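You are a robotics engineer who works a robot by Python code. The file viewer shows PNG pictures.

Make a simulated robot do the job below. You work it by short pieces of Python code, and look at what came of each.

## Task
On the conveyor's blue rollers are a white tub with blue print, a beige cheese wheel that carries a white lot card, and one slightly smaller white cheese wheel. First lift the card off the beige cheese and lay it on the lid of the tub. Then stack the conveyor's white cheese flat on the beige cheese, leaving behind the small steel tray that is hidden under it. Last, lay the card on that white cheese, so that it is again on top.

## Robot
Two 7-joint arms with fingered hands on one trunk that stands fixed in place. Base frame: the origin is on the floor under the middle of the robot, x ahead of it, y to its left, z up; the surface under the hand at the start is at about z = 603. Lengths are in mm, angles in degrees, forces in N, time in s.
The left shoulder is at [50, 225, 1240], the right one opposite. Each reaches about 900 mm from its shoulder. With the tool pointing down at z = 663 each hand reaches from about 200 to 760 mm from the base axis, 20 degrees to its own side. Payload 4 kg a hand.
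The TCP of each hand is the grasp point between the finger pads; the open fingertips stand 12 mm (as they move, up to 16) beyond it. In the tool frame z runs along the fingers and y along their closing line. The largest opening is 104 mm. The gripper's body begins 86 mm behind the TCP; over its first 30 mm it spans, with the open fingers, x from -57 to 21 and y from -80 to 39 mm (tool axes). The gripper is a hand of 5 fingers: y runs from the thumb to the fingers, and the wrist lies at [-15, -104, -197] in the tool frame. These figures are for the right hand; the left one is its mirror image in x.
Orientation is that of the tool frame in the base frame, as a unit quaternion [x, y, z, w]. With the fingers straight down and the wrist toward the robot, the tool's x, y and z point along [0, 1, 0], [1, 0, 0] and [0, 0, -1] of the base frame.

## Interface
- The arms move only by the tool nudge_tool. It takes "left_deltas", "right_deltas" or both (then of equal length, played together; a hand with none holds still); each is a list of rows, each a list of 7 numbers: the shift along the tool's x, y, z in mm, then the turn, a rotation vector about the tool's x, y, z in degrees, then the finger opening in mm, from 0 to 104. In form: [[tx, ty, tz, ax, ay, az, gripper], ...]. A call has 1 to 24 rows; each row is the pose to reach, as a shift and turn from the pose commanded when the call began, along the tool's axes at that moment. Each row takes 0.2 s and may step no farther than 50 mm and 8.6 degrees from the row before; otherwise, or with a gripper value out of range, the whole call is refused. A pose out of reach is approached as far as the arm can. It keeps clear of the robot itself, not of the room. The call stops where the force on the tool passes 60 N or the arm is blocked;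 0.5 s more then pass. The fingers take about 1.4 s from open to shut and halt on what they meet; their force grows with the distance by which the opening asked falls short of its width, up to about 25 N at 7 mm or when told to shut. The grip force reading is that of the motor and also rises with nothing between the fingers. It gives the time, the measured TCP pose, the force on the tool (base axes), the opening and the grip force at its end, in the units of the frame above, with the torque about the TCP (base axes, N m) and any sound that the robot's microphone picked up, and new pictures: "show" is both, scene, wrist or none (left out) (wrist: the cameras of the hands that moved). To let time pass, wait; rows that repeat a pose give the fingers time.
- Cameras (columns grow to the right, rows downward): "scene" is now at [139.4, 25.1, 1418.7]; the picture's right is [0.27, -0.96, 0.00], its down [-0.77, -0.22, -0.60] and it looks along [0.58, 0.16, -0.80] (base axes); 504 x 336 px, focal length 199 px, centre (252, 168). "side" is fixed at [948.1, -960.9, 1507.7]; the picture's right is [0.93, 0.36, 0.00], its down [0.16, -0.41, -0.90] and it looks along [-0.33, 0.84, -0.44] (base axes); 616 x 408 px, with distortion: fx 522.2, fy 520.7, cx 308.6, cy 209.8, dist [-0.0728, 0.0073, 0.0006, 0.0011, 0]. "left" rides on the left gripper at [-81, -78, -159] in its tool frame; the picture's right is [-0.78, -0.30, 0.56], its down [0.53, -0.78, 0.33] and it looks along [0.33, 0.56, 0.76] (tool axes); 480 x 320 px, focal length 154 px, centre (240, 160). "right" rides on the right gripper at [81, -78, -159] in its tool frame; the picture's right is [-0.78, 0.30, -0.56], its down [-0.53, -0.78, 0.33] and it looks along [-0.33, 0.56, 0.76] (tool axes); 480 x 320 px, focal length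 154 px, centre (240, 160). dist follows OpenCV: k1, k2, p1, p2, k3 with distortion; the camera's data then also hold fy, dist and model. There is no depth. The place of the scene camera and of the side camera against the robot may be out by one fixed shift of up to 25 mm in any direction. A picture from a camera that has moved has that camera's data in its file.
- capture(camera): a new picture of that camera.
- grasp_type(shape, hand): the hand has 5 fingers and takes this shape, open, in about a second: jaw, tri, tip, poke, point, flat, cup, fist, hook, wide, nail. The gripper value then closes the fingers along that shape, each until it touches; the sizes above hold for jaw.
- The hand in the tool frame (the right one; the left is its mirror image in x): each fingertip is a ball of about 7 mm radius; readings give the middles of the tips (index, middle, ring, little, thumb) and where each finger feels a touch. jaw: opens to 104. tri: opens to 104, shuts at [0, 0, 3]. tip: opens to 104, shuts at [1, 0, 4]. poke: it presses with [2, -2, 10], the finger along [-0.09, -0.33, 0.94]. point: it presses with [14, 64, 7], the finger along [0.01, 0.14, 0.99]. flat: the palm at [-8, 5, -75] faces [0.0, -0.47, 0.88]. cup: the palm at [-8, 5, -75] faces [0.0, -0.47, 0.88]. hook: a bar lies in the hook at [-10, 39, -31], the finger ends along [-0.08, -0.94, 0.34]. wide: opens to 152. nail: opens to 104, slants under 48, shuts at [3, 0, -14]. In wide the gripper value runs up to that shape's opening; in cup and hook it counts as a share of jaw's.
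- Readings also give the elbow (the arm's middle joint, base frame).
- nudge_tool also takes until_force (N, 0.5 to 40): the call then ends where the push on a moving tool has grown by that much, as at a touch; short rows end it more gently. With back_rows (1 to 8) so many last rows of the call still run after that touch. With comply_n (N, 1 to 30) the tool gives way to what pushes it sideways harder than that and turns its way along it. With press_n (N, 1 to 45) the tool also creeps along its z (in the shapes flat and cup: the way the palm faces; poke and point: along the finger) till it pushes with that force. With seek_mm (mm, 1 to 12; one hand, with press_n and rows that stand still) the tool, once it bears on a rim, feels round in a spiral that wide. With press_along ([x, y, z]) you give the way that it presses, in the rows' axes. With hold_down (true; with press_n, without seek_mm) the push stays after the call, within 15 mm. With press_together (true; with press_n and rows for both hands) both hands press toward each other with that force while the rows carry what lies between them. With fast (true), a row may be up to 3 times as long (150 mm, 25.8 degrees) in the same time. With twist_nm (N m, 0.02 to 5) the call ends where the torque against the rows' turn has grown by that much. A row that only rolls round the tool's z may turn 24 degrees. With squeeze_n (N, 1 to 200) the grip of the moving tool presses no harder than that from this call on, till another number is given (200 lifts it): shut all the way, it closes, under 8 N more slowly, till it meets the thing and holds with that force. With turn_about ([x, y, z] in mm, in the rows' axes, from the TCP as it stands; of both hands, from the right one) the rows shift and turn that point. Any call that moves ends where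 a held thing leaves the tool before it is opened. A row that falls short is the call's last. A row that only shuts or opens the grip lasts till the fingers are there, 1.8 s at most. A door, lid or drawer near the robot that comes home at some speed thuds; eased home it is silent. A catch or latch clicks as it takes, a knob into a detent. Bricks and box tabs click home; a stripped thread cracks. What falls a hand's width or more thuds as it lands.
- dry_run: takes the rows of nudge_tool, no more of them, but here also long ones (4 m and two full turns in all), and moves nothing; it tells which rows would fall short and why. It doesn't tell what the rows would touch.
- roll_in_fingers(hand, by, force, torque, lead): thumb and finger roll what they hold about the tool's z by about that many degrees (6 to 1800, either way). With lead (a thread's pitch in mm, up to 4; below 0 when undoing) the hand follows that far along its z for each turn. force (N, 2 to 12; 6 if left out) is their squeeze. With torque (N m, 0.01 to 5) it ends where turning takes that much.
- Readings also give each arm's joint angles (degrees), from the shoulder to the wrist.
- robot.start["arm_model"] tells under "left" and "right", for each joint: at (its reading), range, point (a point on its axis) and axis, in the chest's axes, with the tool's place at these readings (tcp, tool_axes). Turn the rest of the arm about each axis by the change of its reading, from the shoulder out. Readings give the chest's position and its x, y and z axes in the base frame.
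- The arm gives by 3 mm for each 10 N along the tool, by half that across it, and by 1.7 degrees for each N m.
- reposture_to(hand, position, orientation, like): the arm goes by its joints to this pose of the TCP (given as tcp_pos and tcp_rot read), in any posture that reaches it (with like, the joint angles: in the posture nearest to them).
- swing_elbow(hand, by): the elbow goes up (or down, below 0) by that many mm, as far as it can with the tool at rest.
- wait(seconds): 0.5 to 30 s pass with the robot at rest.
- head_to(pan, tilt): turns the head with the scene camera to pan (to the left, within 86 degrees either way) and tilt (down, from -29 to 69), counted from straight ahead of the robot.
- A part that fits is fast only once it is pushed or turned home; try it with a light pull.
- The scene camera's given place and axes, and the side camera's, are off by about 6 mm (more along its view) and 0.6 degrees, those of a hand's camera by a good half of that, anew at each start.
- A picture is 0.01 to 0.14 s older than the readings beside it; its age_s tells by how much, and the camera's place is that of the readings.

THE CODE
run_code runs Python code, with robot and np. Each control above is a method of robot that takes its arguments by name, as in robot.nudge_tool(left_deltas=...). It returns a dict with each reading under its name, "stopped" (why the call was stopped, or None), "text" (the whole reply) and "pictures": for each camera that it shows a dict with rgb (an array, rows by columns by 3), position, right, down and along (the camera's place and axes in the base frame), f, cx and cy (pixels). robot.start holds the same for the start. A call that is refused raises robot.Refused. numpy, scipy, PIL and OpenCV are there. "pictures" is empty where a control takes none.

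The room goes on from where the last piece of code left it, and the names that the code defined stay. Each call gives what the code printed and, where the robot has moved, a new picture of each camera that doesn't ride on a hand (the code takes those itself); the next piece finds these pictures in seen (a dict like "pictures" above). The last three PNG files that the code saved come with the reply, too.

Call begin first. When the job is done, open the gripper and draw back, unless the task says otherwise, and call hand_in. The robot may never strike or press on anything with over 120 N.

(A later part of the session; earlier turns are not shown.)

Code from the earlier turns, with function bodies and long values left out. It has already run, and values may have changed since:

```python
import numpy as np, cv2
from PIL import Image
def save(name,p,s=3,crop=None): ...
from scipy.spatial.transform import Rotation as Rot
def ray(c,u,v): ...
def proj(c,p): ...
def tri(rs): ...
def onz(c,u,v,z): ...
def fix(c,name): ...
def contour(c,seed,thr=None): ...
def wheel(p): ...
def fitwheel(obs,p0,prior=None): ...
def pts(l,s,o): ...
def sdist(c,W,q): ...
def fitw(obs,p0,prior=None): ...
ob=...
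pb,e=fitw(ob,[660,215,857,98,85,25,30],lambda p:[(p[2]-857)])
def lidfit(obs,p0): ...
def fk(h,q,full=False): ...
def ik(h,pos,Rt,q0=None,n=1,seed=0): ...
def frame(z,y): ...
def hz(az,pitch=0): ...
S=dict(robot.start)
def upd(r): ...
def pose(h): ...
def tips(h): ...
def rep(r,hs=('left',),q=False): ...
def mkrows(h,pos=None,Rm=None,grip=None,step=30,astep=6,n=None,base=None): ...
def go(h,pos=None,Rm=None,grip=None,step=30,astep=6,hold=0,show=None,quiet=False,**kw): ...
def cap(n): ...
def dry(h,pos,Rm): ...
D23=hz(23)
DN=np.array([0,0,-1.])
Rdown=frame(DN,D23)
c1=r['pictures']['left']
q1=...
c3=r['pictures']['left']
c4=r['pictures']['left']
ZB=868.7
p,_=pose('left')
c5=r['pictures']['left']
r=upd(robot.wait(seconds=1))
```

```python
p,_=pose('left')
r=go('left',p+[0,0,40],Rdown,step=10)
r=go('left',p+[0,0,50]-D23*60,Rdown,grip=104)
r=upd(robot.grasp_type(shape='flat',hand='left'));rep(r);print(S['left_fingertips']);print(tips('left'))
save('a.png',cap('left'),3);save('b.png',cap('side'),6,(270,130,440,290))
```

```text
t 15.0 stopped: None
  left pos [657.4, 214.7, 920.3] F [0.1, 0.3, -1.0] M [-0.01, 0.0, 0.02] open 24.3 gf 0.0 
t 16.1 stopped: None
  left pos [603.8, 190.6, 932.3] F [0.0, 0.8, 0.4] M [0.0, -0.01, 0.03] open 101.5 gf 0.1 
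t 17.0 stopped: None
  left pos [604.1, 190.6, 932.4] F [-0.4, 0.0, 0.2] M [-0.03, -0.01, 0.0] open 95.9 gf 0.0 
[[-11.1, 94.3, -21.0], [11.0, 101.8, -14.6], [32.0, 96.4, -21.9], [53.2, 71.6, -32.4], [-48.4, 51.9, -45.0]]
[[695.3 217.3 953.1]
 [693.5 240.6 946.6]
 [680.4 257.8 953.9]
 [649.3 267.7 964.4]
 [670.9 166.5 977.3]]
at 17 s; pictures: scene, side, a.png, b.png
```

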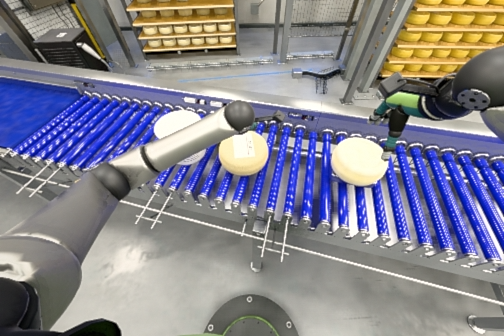

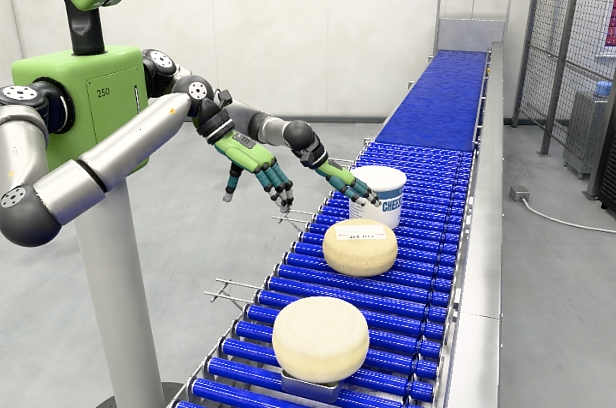

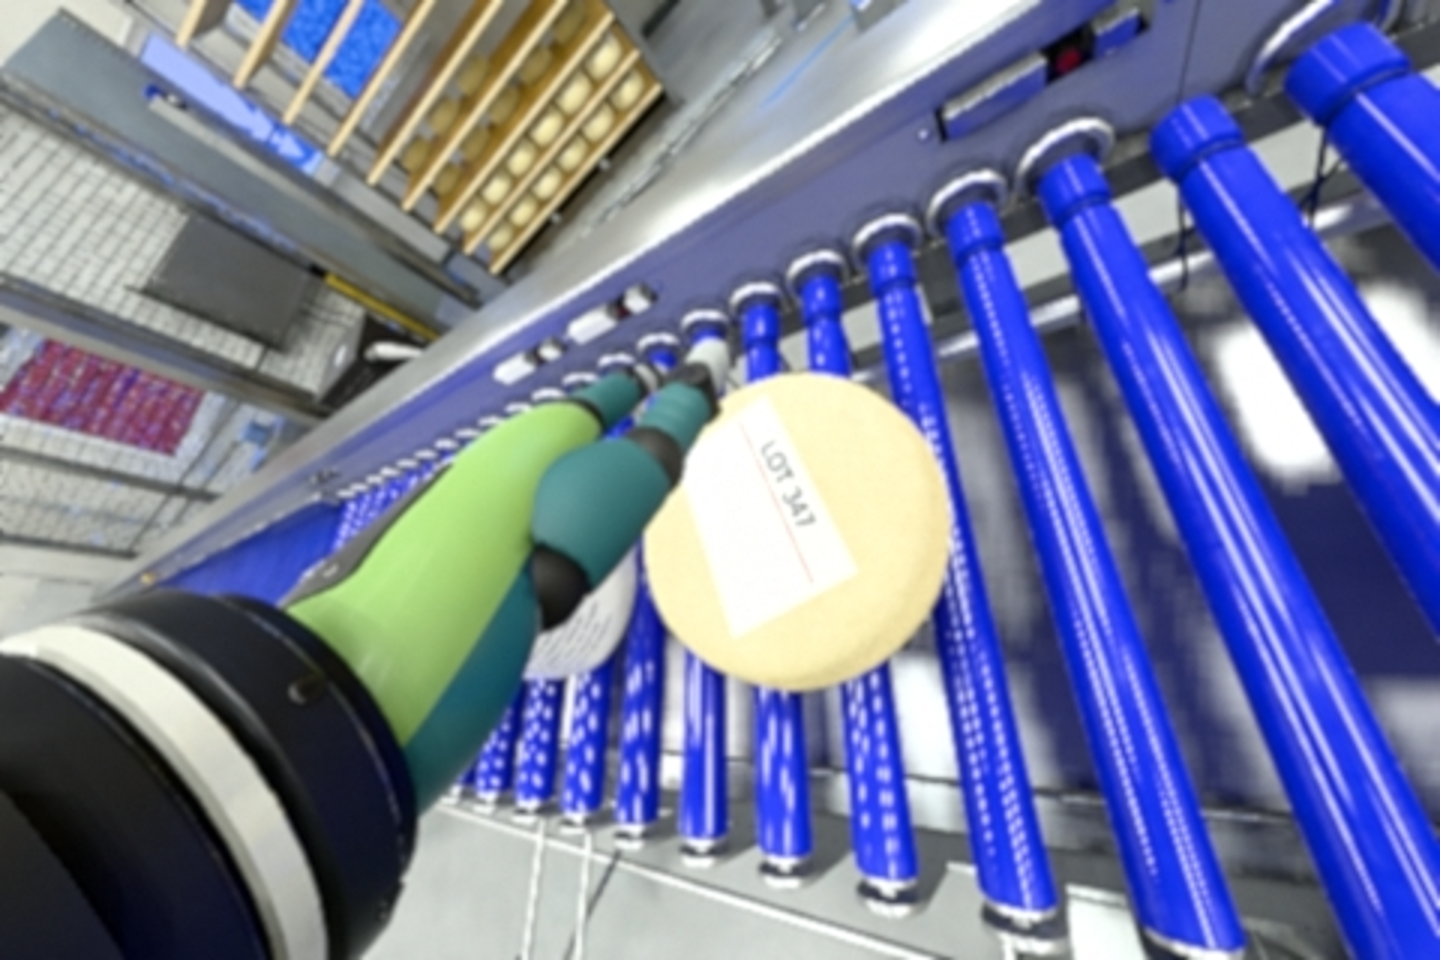

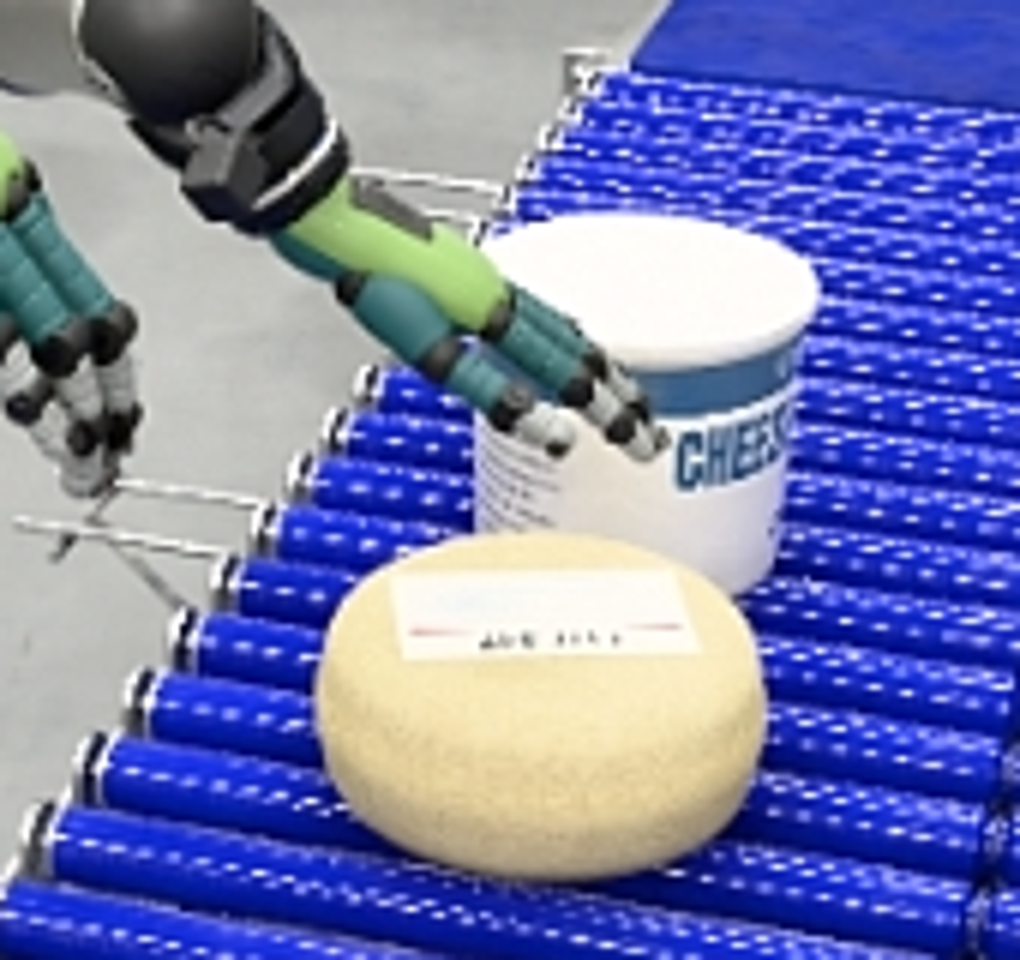

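```python
CC=np.array([655.,216.5,ZB])
mt=np.array(S['left_fingertips'][1])
tp=CC+D23*25-Rdown@mt
r=go('left',tp+[0,0,22],Rdown,step=15)
r=go('left',tp+[0,0,0],Rdown,step=1.2,until_force=1.5,show='wrist');print(tips('left'))
ca=r['pictures']['left']
p,_=pose('left')
r=go('left',p-D23*15,Rdown,step=1.5,press_n=2,press_along=[0,0,1],show='wrist');print(tips('left'))
cb=r['pictures']['left']
save('a.png',np.hstack([ca['rgb'][100:240,190:330],cb['rgb'][100:240,190:330]]),6);save('b.png',cap('side'),8,(300,170,420,285))
```

```text
t 18.4 stopped: None
  left pos [586.4, 177.3, 874.4] F [-0.5, -0.4, 0.2] M [-0.03, 0.03, 0.0] open 95.9 gf 0.0 
t 22.5 stopped: stopped in row 18 (left hand): the force on the tool changed by as much as was asked; the commanded pose now lies on the row's line, as far along as the tool got
  left pos [589.4, 176.0, 857.7] F [0.9, 0.3, -0.1] M [-0.01, -0.03, 0.01] open 95.9 gf 0.0 
[[682.1 201.7 881.7]
 [683.8 226.6 879.5]
 [665.7 244.9 881.5]
 [636.7 255.9 891.1]
 [656.3 161.1 904.8]]
t 25.0 stopped: None
  left pos [574.9, 171.6, 853.7] F [0.7, 0.2, 2.2] M [0.1, -0.16, -0.02] open 95.9 gf 0.1 
   left_touch [None, [11.6, 106.2, -14.9], None, None, None]
[[667.5 197.1 878.3]
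 [669.8 223.  875.7]
 [651.1 240.2 878.4]
 [621.4 249.5 888.4]
 [641.6 156.2 900.9]]
at 25 s; pictures: scene, side, a.png, b.png
```

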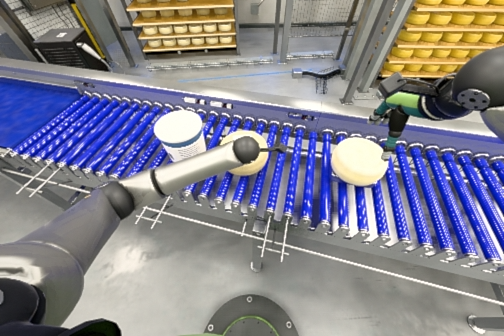

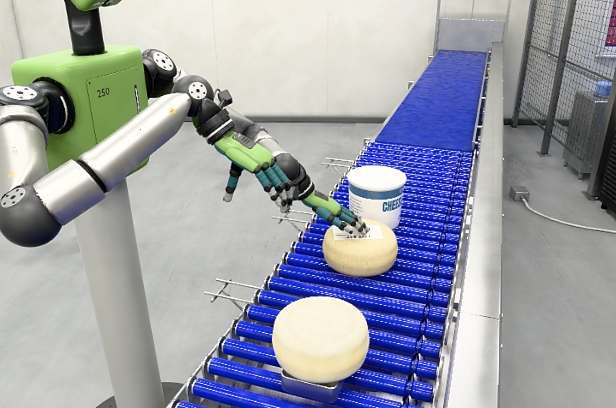

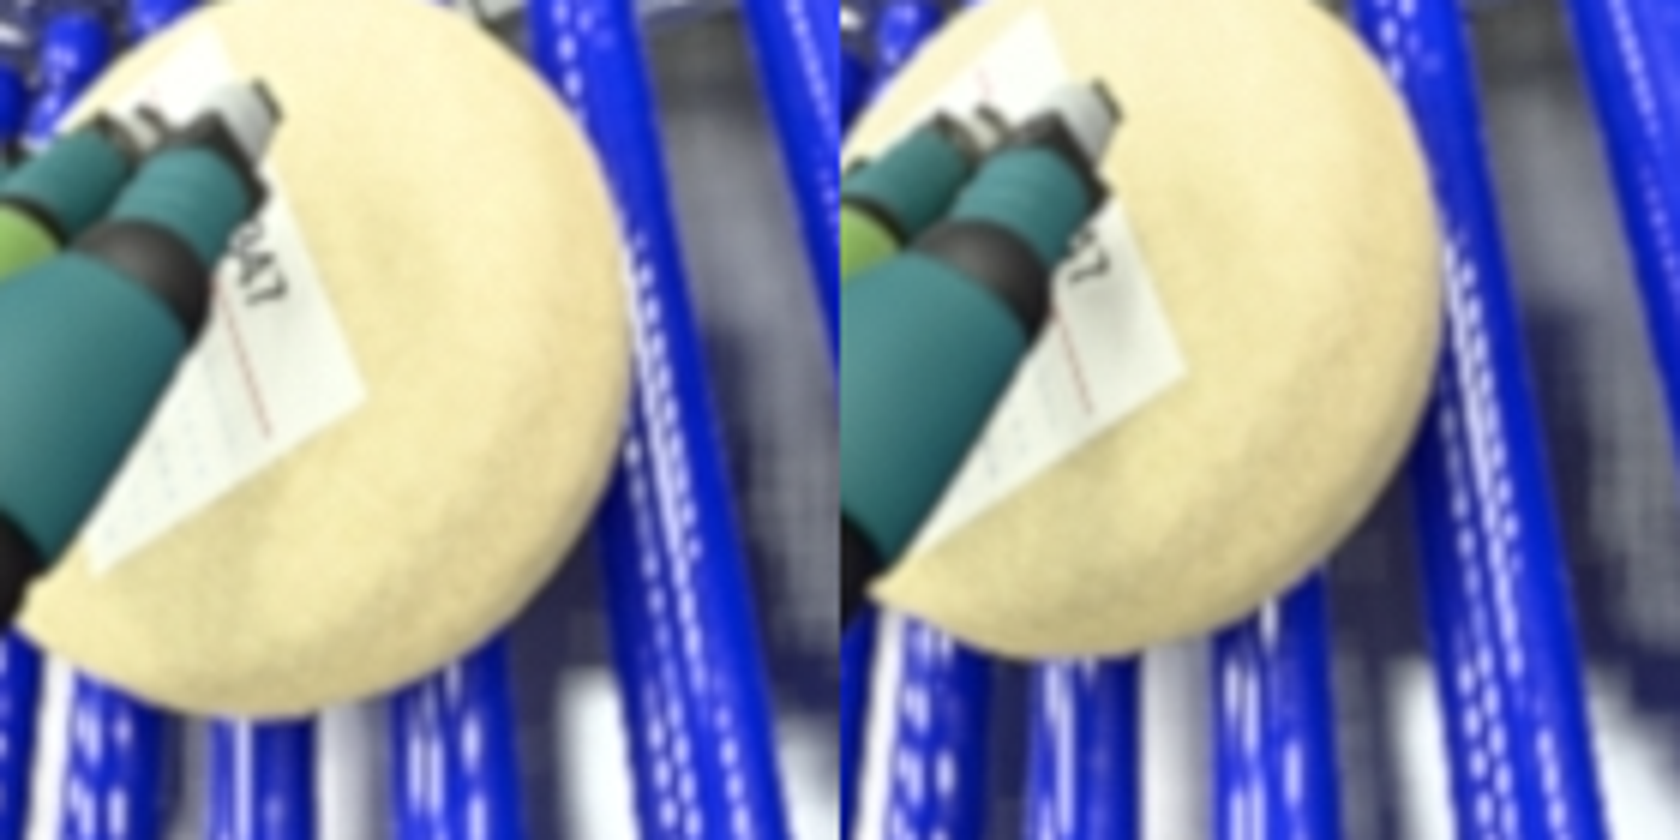

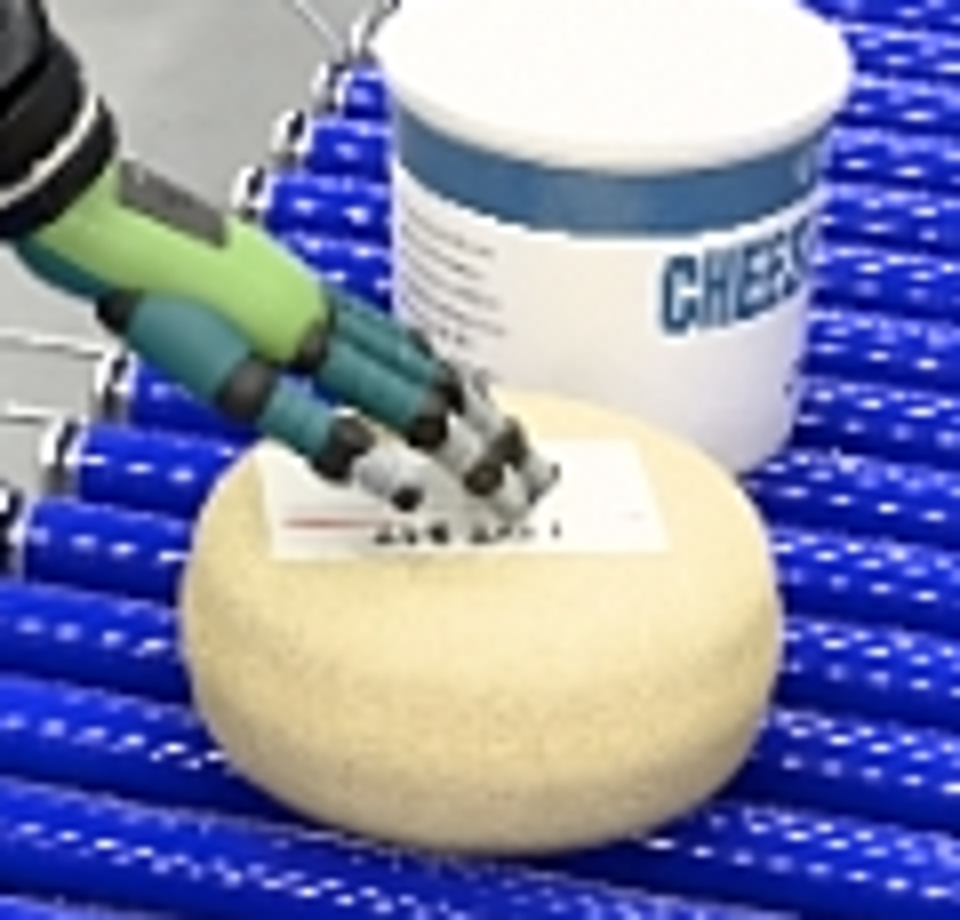

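```python
print(S['left_fingertips'])
print(fitw([(c1,q1),ob[3]],pb,lambda p:[(p[2]-868),(p[4]-85)*.3,(p[5]-26)*.3,(p[6]-32)*.3]))
p,_=pose('left')
r=go('left',p-D23*35,Rdown,step=1.6,press_n=2,press_along=[0,0,1],show='wrist');print(tips('left'))
cb=r['pictures']['left']
save('a.png',cb,6,(160,80,340,240));save('b.png',cap('side'),8,(300,170,420,285))
```

```text
[[-12.6, 95.3, -24.3], [10.3, 107.5, -21.5], [33.5, 97.1, -24.2], [53.7, 73.4, -34.1], [-40.0, 55.6, -47.2]]
(array([654.9, 216. , 867.8,  99.6,  85.7,  26.3,  32.5]), np.float64(0.3529392041568623))
t 29.7 stopped: None
  left pos [543.8, 156.6, 855.4] F [-0.2, -0.2, 1.3] M [0.09, -0.18, 0.03] open 95.9 gf 0.1 
   left_touch [None, [11.3, 106.6, -14.0], None, None, None]
[[636.4 182.2 879.7]
 [637.4 207.9 875.2]
 [620.1 225.4 879.6]
 [590.  236.4 890.7]
 [610.6 141.5 902.6]]
at 30 s; pictures: scene, side, a.png, b.png
```

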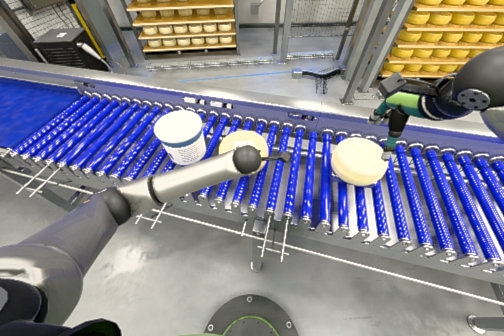

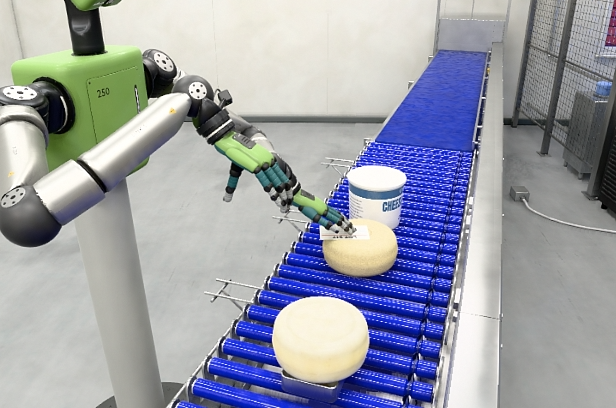

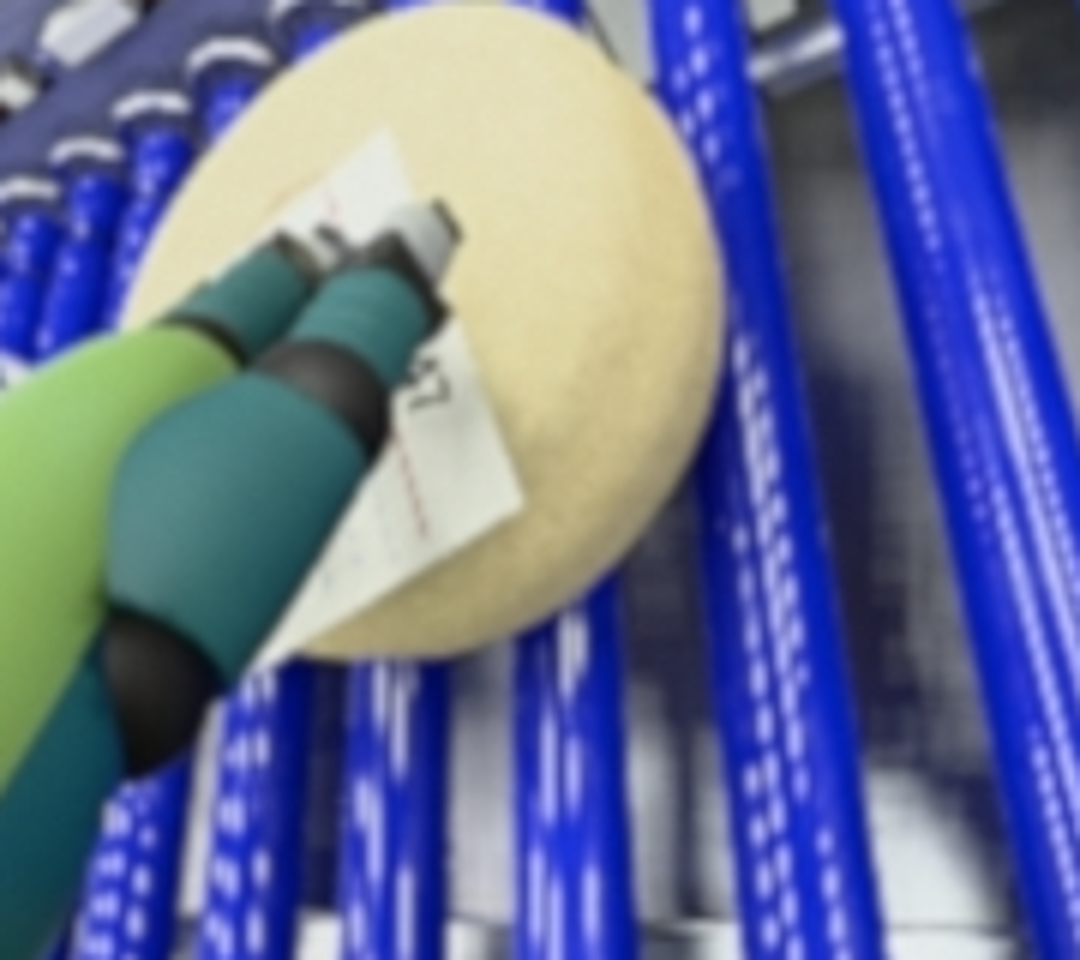

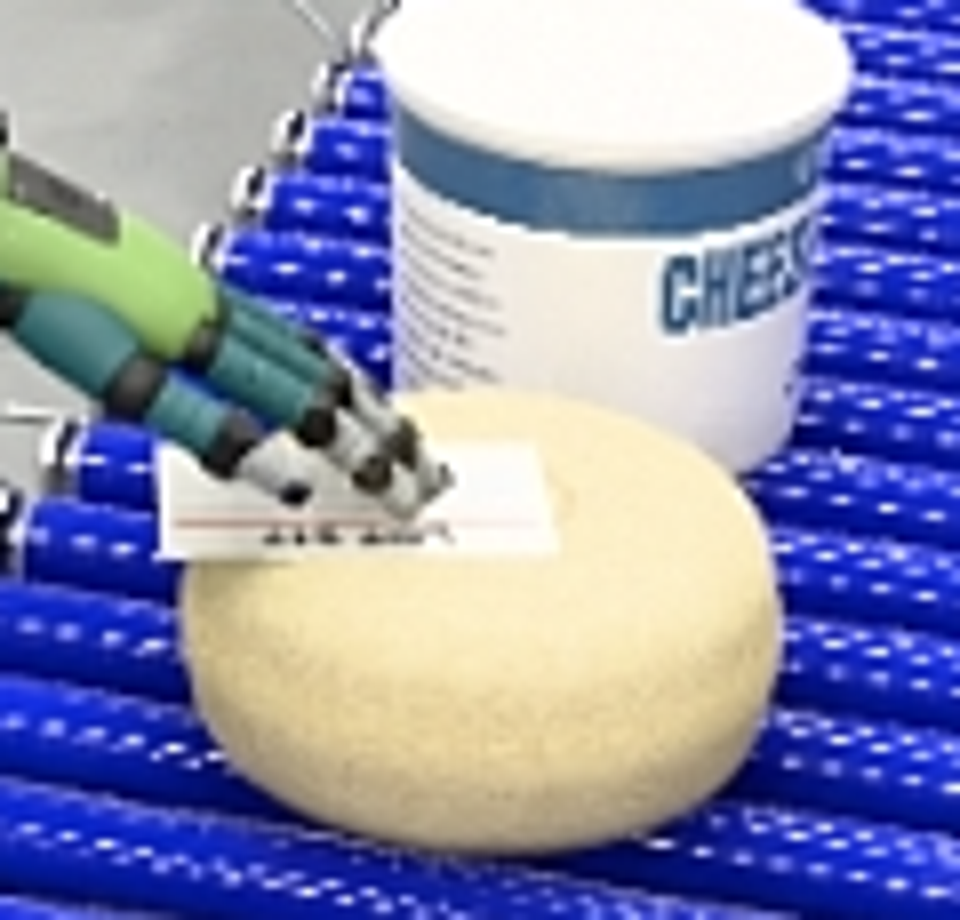

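```python
for uv in [(387,127),(526,505)]: print(onz(cb,160+uv[0]/6,80+uv[1]/6,ZB))
p,_=pose('left')
r=go('left',p-D23*11,Rdown,step=1.5,press_n=2,press_along=[0,0,1]);print(tips('left'))
p,_=pose('left')
r=go('left',p+[0,0,10],Rdown,step=2)
r=go('left',p+[0,0,90],Rdown,step=20,hold=1,show='wrist')
cb=r['pictures']['left']
save('a.png',cb,6,(160,80,340,240));save('b.png',cap('side'),8,(300,170,420,285))
```

```text
[688.5 187.3 868.7]
[569.5 141.1 868.7]
t 31.6 stopped: None
  left pos [532.6, 154.4, 856.2] F [-0.2, 1.5, 2.0] M [0.08, -0.11, -0.01] open 95.9 gf 0.0 
   left_touch [None, [10.9, 105.9, -14.0], None, None, None]
[[625.2 180.  880.6]
 [626.2 205.6 876.2]
 [608.9 223.1 880.6]
 [580.3 233.8 891.4]
 [599.4 139.2 903.4]]
t 33.3 stopped: None
  left pos [534.2, 153.3, 864.1] F [0.1, 0.0, -0.8] M [0.01, 0.0, 0.0] open 95.9 gf 0.2 
t 34.9 stopped: None
  left pos [532.0, 153.6, 946.0] F [0.1, -0.8, -0.6] M [0.0, -0.03, -0.03] open 95.9 gf 0.0
at 35 s; pictures: scene, side, a.png, b.png
```

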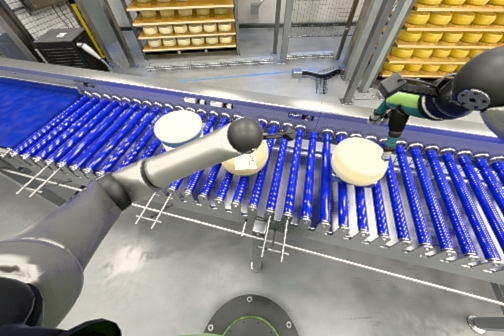

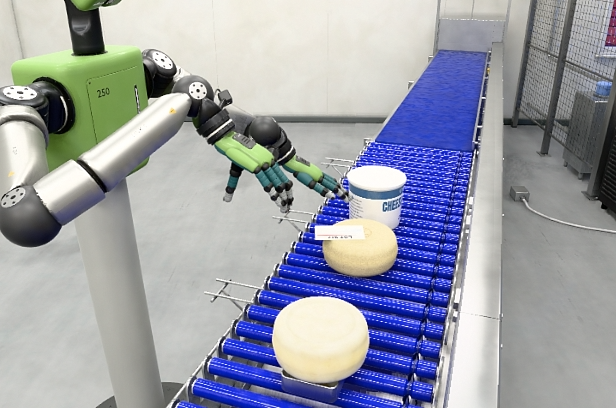

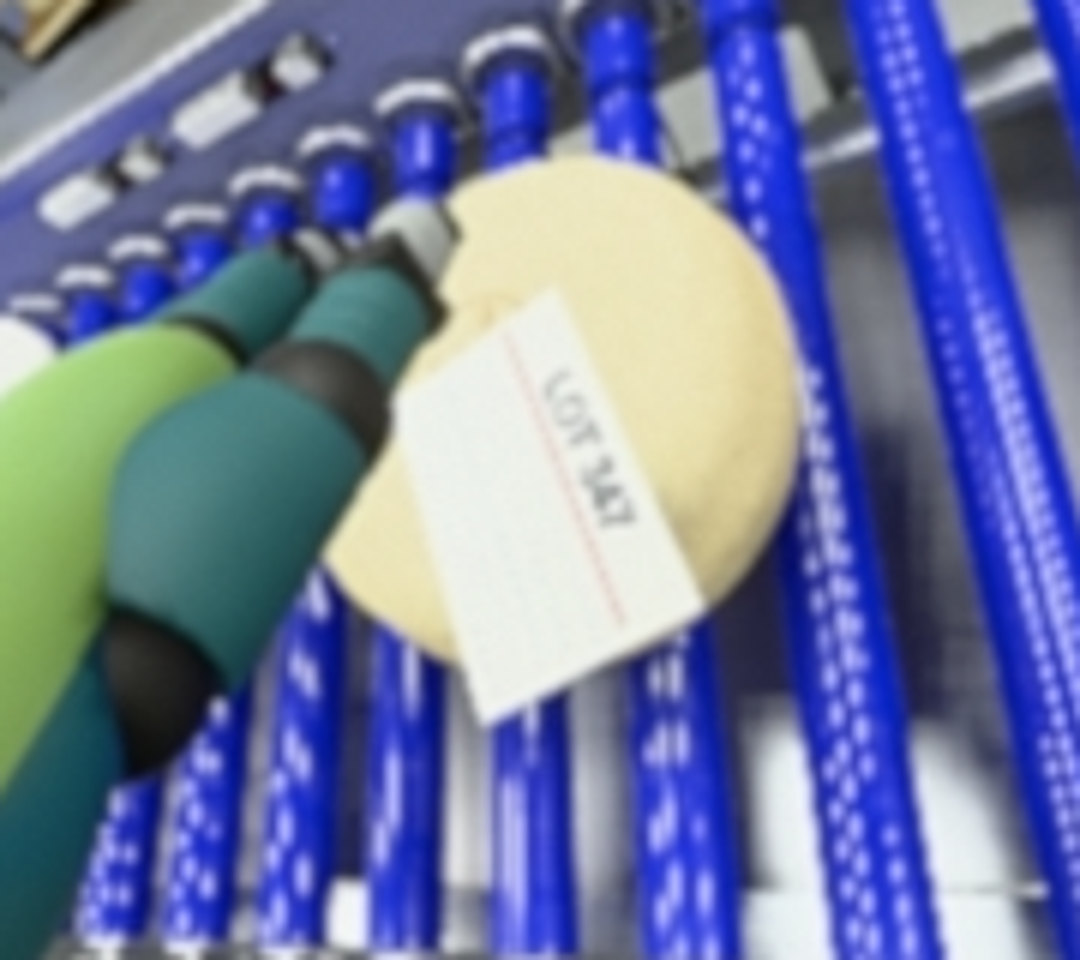

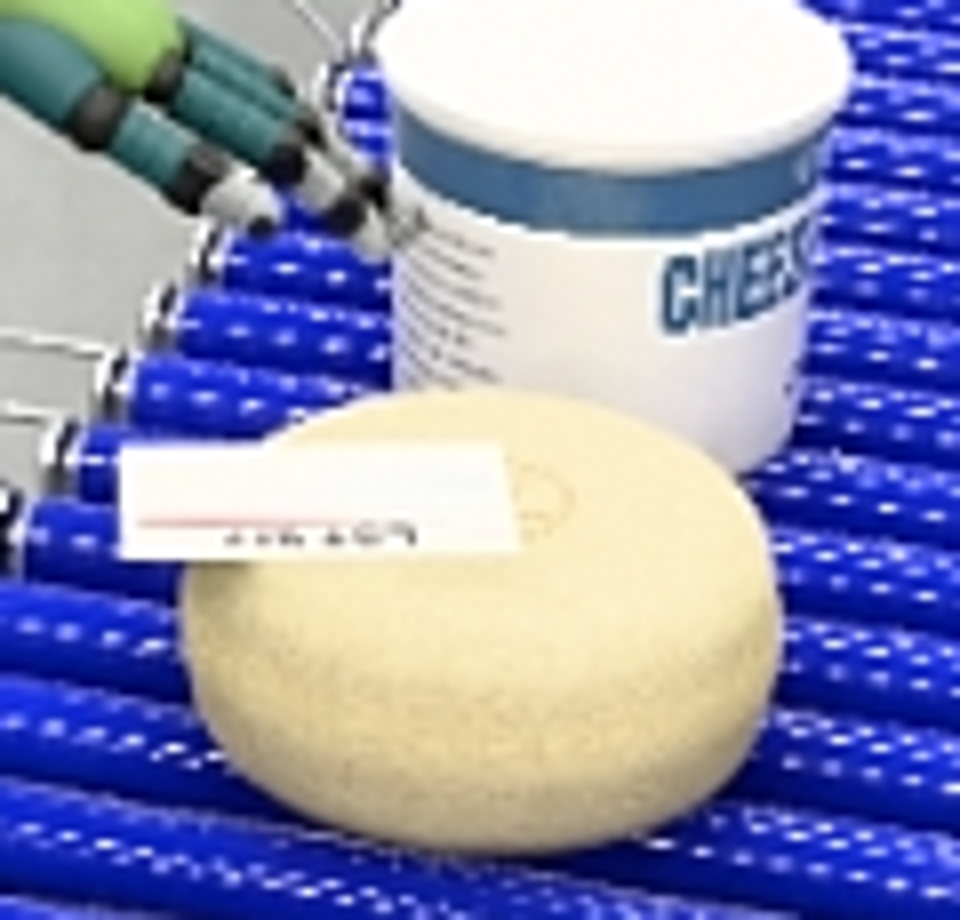

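```python
cn=[onz(cb,160+uv[0]/6,80+uv[1]/6,ZB) for uv in [(390,398),(555,284),(708,607),(484,729)]]
for c in cn: print(c)
print(np.mean(cn,0),(cn[2]+cn[3])/2)
r=go('left',[540,190,1030],Rdown)
r=upd(robot.grasp_type(shape='jaw',hand='left'))
r=go('left',grip=36,hold=3)
Rp=frame(D23,DN)
q0=np.array(S['left_joint angles']);print(q0)
sol=ik('left',np.array([520,170,1000.]),Rp,q0=[62,32,-98,112,8,-95,-70]);print(sol)
q1_=sol[0][1]
for s in np.linspace(0,1,7):
    p,Rm,J=fk('left',q0+(q1_-q0)*s,True);print(p,Rm[:,2]*10,Rm[:,1]*10,J[3],J[5])
```

```text
[651.3 251.7 868.7]
[676.8 181.  868.7]
[557.2 134.1 868.7]
[528.5 205.5 868.7]
[603.4 193.1 868.7] [542.8 169.8 868.7]
t 36.1 stopped: None
  left pos [539.3, 189.9, 1032.7] F [0.1, 0.1, 0.8] M [-0.01, 0.01, 0.01] open 95.9 gf 0.0 
t 39.2 stopped: None
  left pos [539.3, 189.8, 1031.0] F [0.0, 0.3, 0.1] M [0.0, -0.02, 0.0] open 37.0 gf 0.0 
[  52.4   35.1  -45.6  116.3   29.  -111.4   68.8]
[(0.0, array([  68. ,   34.8,  -92.9,  124. ,   16.3, -106.7,  -73.5]))]
[ 539.7  189.6 1030.1] [ -0.  -0. -10.] [ 9.2  3.9 -0. ] [ 292.5  414.5 1071.2] [ 438.6  162.7 1227.9]
[ 525.7  187.7 1016.9] [-0.2  3.3 -9.4] [10.   0.  -0.2] [ 299.6  412.8 1080. ] [ 426.1  136.8 1210.7]
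[ 517.4  190.6 1009.2] [ 0.8  6.2 -7.8] [ 9.2 -3.5 -1.8] [ 306.2  411.4 1088.9] [ 411.8  115.4 1191.5]
[ 514.8  193.3 1006.5] [ 2.7  7.9 -5.5] [ 7.1 -5.5 -4.3] [ 312.2  410.3 1098.1] [ 396.    98.8 1170.8]
[ 516.5  191.6 1006.5] [ 5.2  8.  -3. ] [ 4.4 -5.5 -7.1] [ 317.7  409.4 1107.5] [ 379.2   87.2 1149. ]
[ 519.3  183.5 1005.5] [ 7.5  6.5 -1. ] [ 1.8 -3.5 -9.2] [ 322.7  408.8 1117.1] [ 361.9   80.7 1126.8]
[ 520.  170. 1000.] [9.2 3.9 0. ] [ -0.  -0. -10.] [ 327.1  408.6 1127. ] [ 344.3   79.2 1104.5]
at 39 s; pictures: scene, side
```

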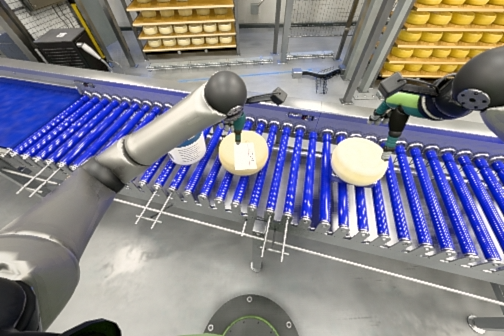

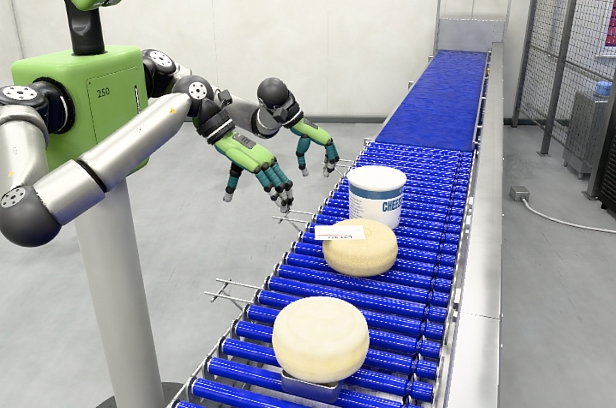

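```python
D21=hz(21);Rp=frame(D21,DN)
r=upd(robot.reposture_to(hand='left',position=[520,170,1000],orientation=list(Rot.from_matrix(Rp).as_quat()),like=list(map(float,q1_))));rep(r,q=True)
E0=np.array([542.8,169.8,ZB])
r=go('left',E0-D21*35+[0,0,60],Rp,hold=1,show='wrist');print(S['left_fingertips'],S['left_joint angles'],S['left_elbow'])
cb=r['pictures']['left']
save('a.png',cb,3);save('b.png',cap('side'),5,(220,110,420,290))
```

```text
t 42.5 stopped: None
  left pos [519.2, 169.4, 1000.0] F [-0.5, 0.9, 0.5] M [0.01, -0.03, -0.01] open 37.0 gf 0.0 q [67.8, 36.1, -93.2, 125.1, 15.2, -104.8, -74.7]
t 43.5 stopped: None
  left pos [509.8, 157.9, 928.5] F [-0.6, 0.2, 0.0] M [0.0, 0.01, -0.03] open 36.9 gf 0.1 
[[-5.6, 24.9, 4.3], [10.9, 25.0, 3.9], [27.2, 25.7, 0.3], [43.1, 28.0, -11.3], [0.2, -25.9, 2.1]] [61.4, 32.9, -98.4, 118.9, 7.8, -101.7, -70.5] [316.1, 398.3, 1089.7]
at 44 s; pictures: scene, side, a.png, b.png
```

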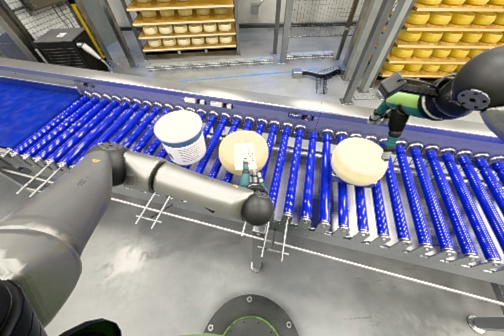

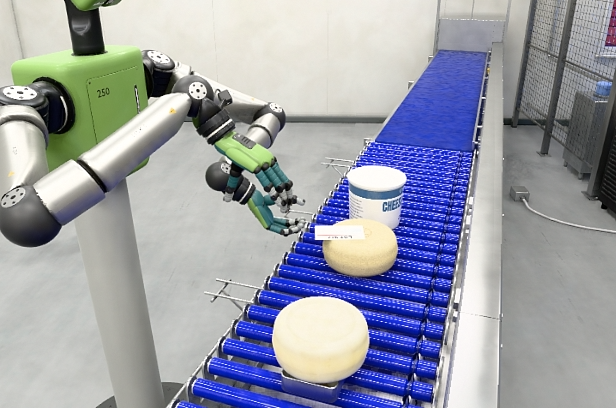

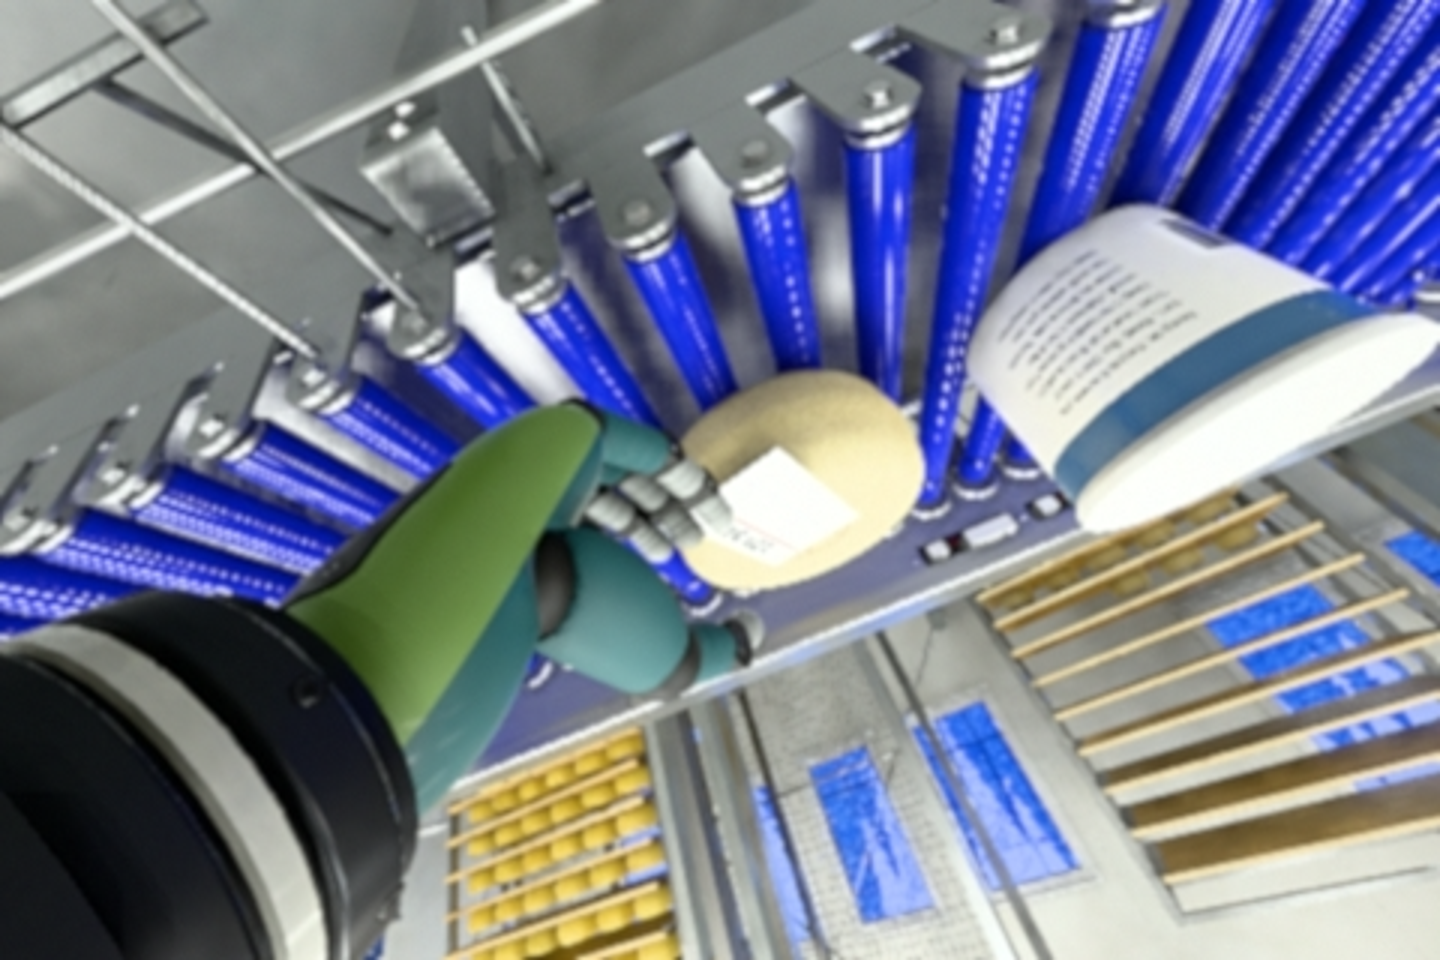

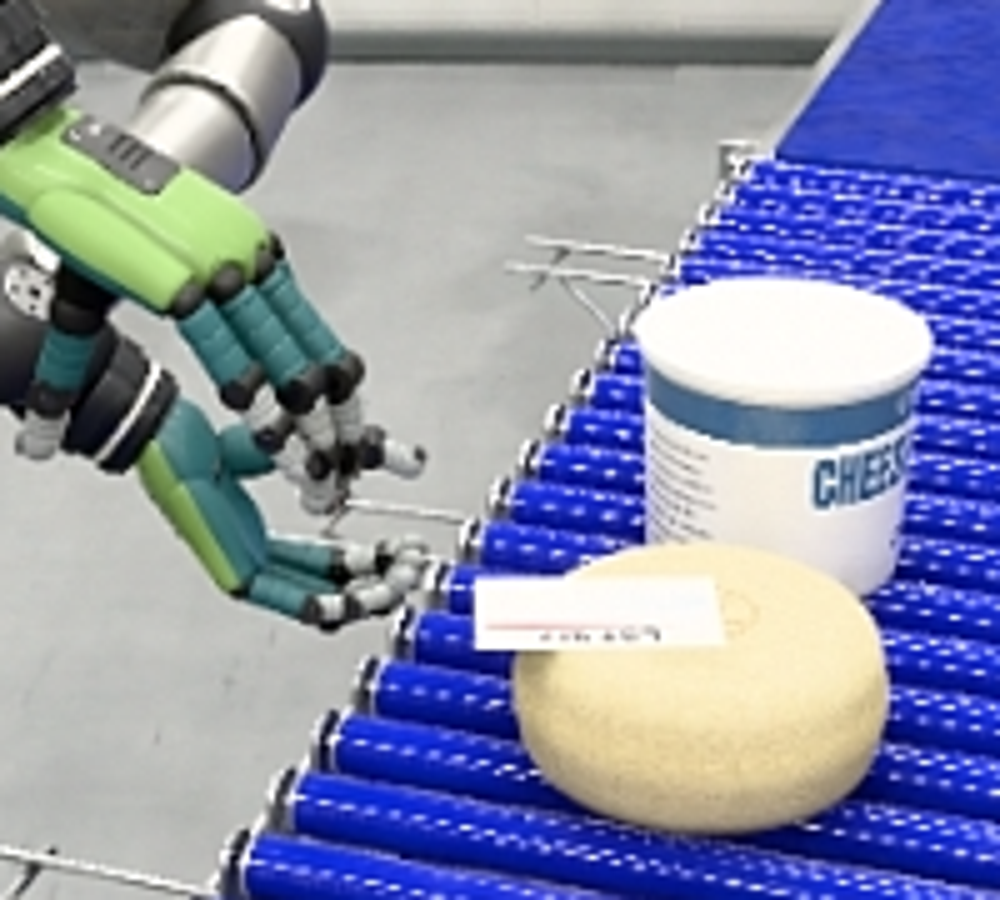

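```python
r=go('right',[450,-340,1100])
for g in (20,12,6,0):
    r=go('left',grip=g,hold=3,squeeze_n=8,quiet=True);print(g,S['left_opening'],S['left_grasp_force'],S['left_fingertips'],r.get('left_touch'))
a=cap('side');b=cap('left')
save('a.png',a,10,(250,170,350,260));save('b.png',b,10,(190,135,310,235))
r=go('left',grip=22,hold=3);print(S['left_fingertips'])
```

```text
t 45.4 stopped: None
  right pos [450.5, -340.8, 1101.9] F [-0.5, -0.3, 0.0] M [-0.01, 0.03, 0.01] open 103.7 gf 0.1 
20 20.5 0.0 [[-5.9, 17.5, 3.3], [10.4, 16.8, 4.3], [27.0, 18.1, 0.1], [43.6, 19.5, -12.2], [0.0, -18.4, 3.1]] None
12 11.1 0.1 [[-5.2, 13.1, 4.5], [10.1, 12.9, 3.9], [26.8, 13.5, 0.0], [42.2, 15.7, -12.1], [0.1, -12.5, 2.7]] None
6 6.7 0.0 [[-5.5, 9.3, 3.5], [10.7, 8.7, 3.2], [26.3, 11.0, -0.2], [43.5, 13.2, -11.8], [-0.1, -10.5, 3.2]] None
0 0.3 8.4 [[-6.2, 5.3, 4.7], [10.6, 4.3, 2.7], [26.8, 4.4, -0.1], [42.8, 5.6, -11.4], [1.2, -3.4, 2.3]] None
t 52.6 stopped: None
  left pos [510.7, 158.2, 929.4] F [-0.3, 0.4, -0.6] M [-0.02, 0.0, -0.01] open 22.5 gf 0.0 
[[-5.7, 18.4, 3.5], [10.9, 17.8, 4.5], [28.6, 18.8, 0.4], [42.7, 19.9, -11.7], [0.6, -19.3, 3.2]]
at 53 s; pictures: scene, side, a.png, b.png
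```

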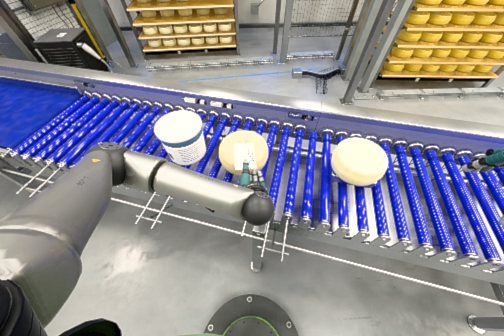

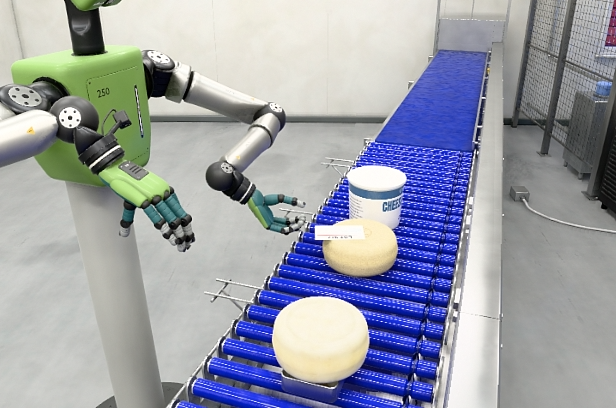

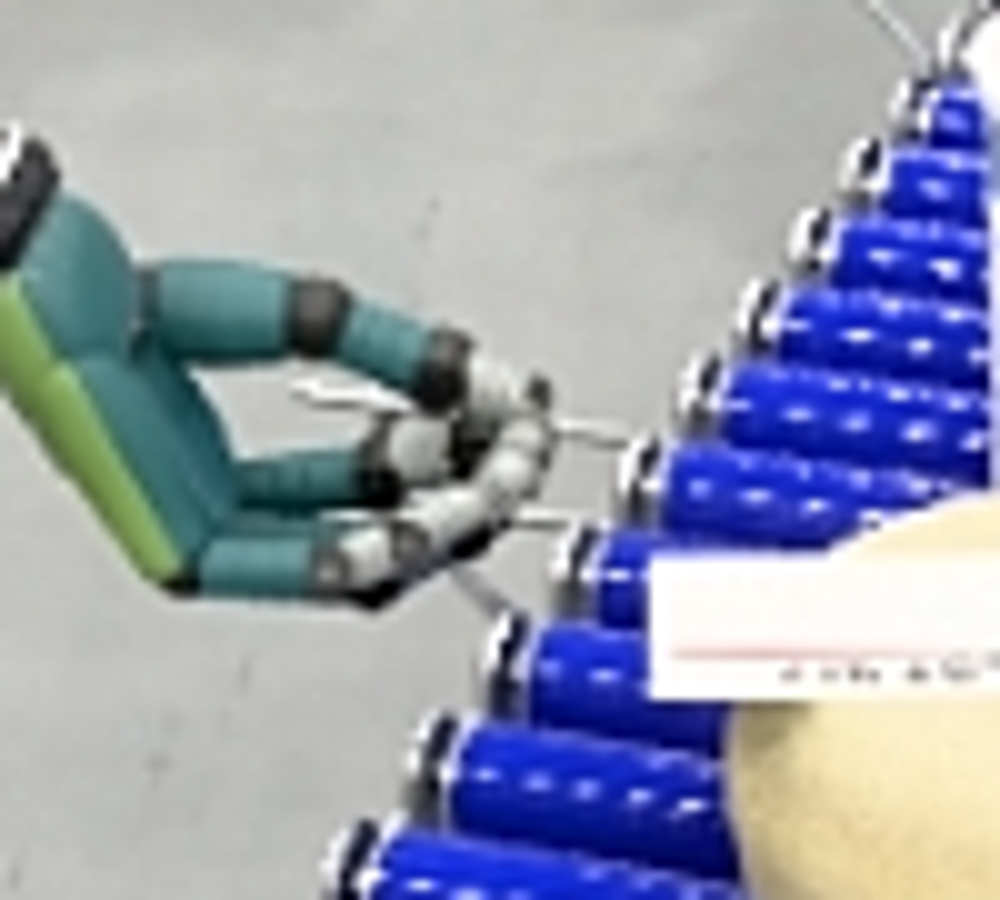

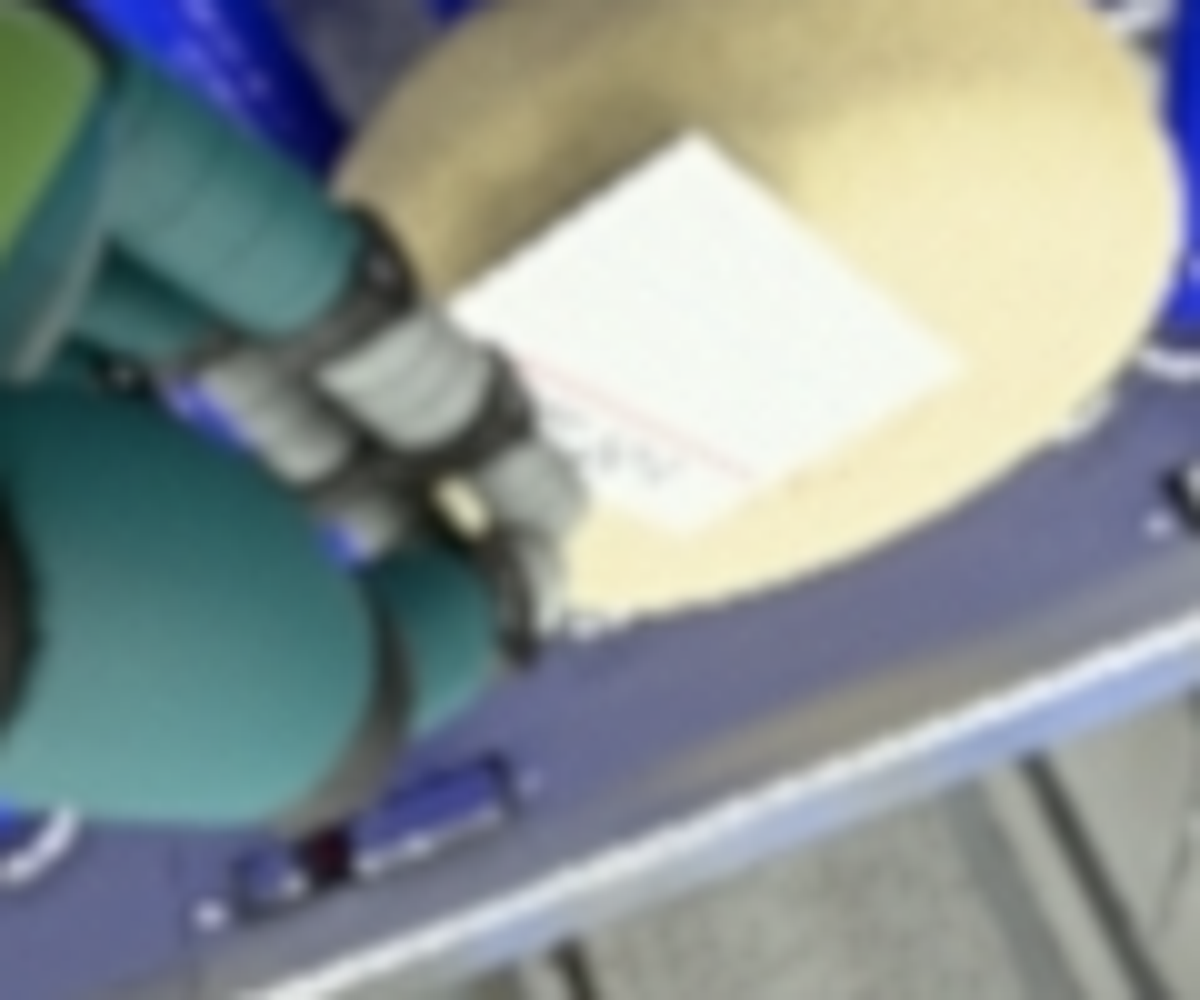

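```python
r=go('left',E0-D21*28+[0,0,-0.5],Rp,step=12,hold=2)
r=go('left',E0-D21*22+[0,0,-0.5],Rp,step=3,hold=2,show='wrist');print(pose('left')[1]*10)
cb=r['pictures']['left']
def mark(c,P3,s,crop,col=(255,0,0)):
    im=cv2.resize(c['rgb'][crop[1]:crop[3],crop[0]:crop[2]],None,fx=s,fy=s,interpolation=cv2.INTER_CUBIC)
    for u,v in (proj(c,P3)-crop[:2])*s: cv2.circle(im,(int(u),int(v)),4,col,1)
    return im
Image.fromarray(mark(cb,np.vstack([cn,tips('left')]),10,np.array((190,135,310,235)))).save('a.png')
save('b.png',cap('side'),10,(270,190,380,280))
```

```text
t 54.3 stopped: None
  left pos [515.2, 160.3, 866.8] F [-0.1, 0.4, -0.1] M [-0.01, -0.01, 0.01] open 22.5 gf 0.0 
t 55.4 stopped: None
  left pos [523.3, 161.0, 868.7] F [0.4, -0.7, -0.3] M [0.02, 0.05, 0.02] open 22.5 gf 0.0 
[[  3.6  -0.    9.3]
 [ -9.3  -0.1   3.6]
 [  0.  -10.   -0. ]]
at 55 s; pictures: scene, side, a.png, b.png
```

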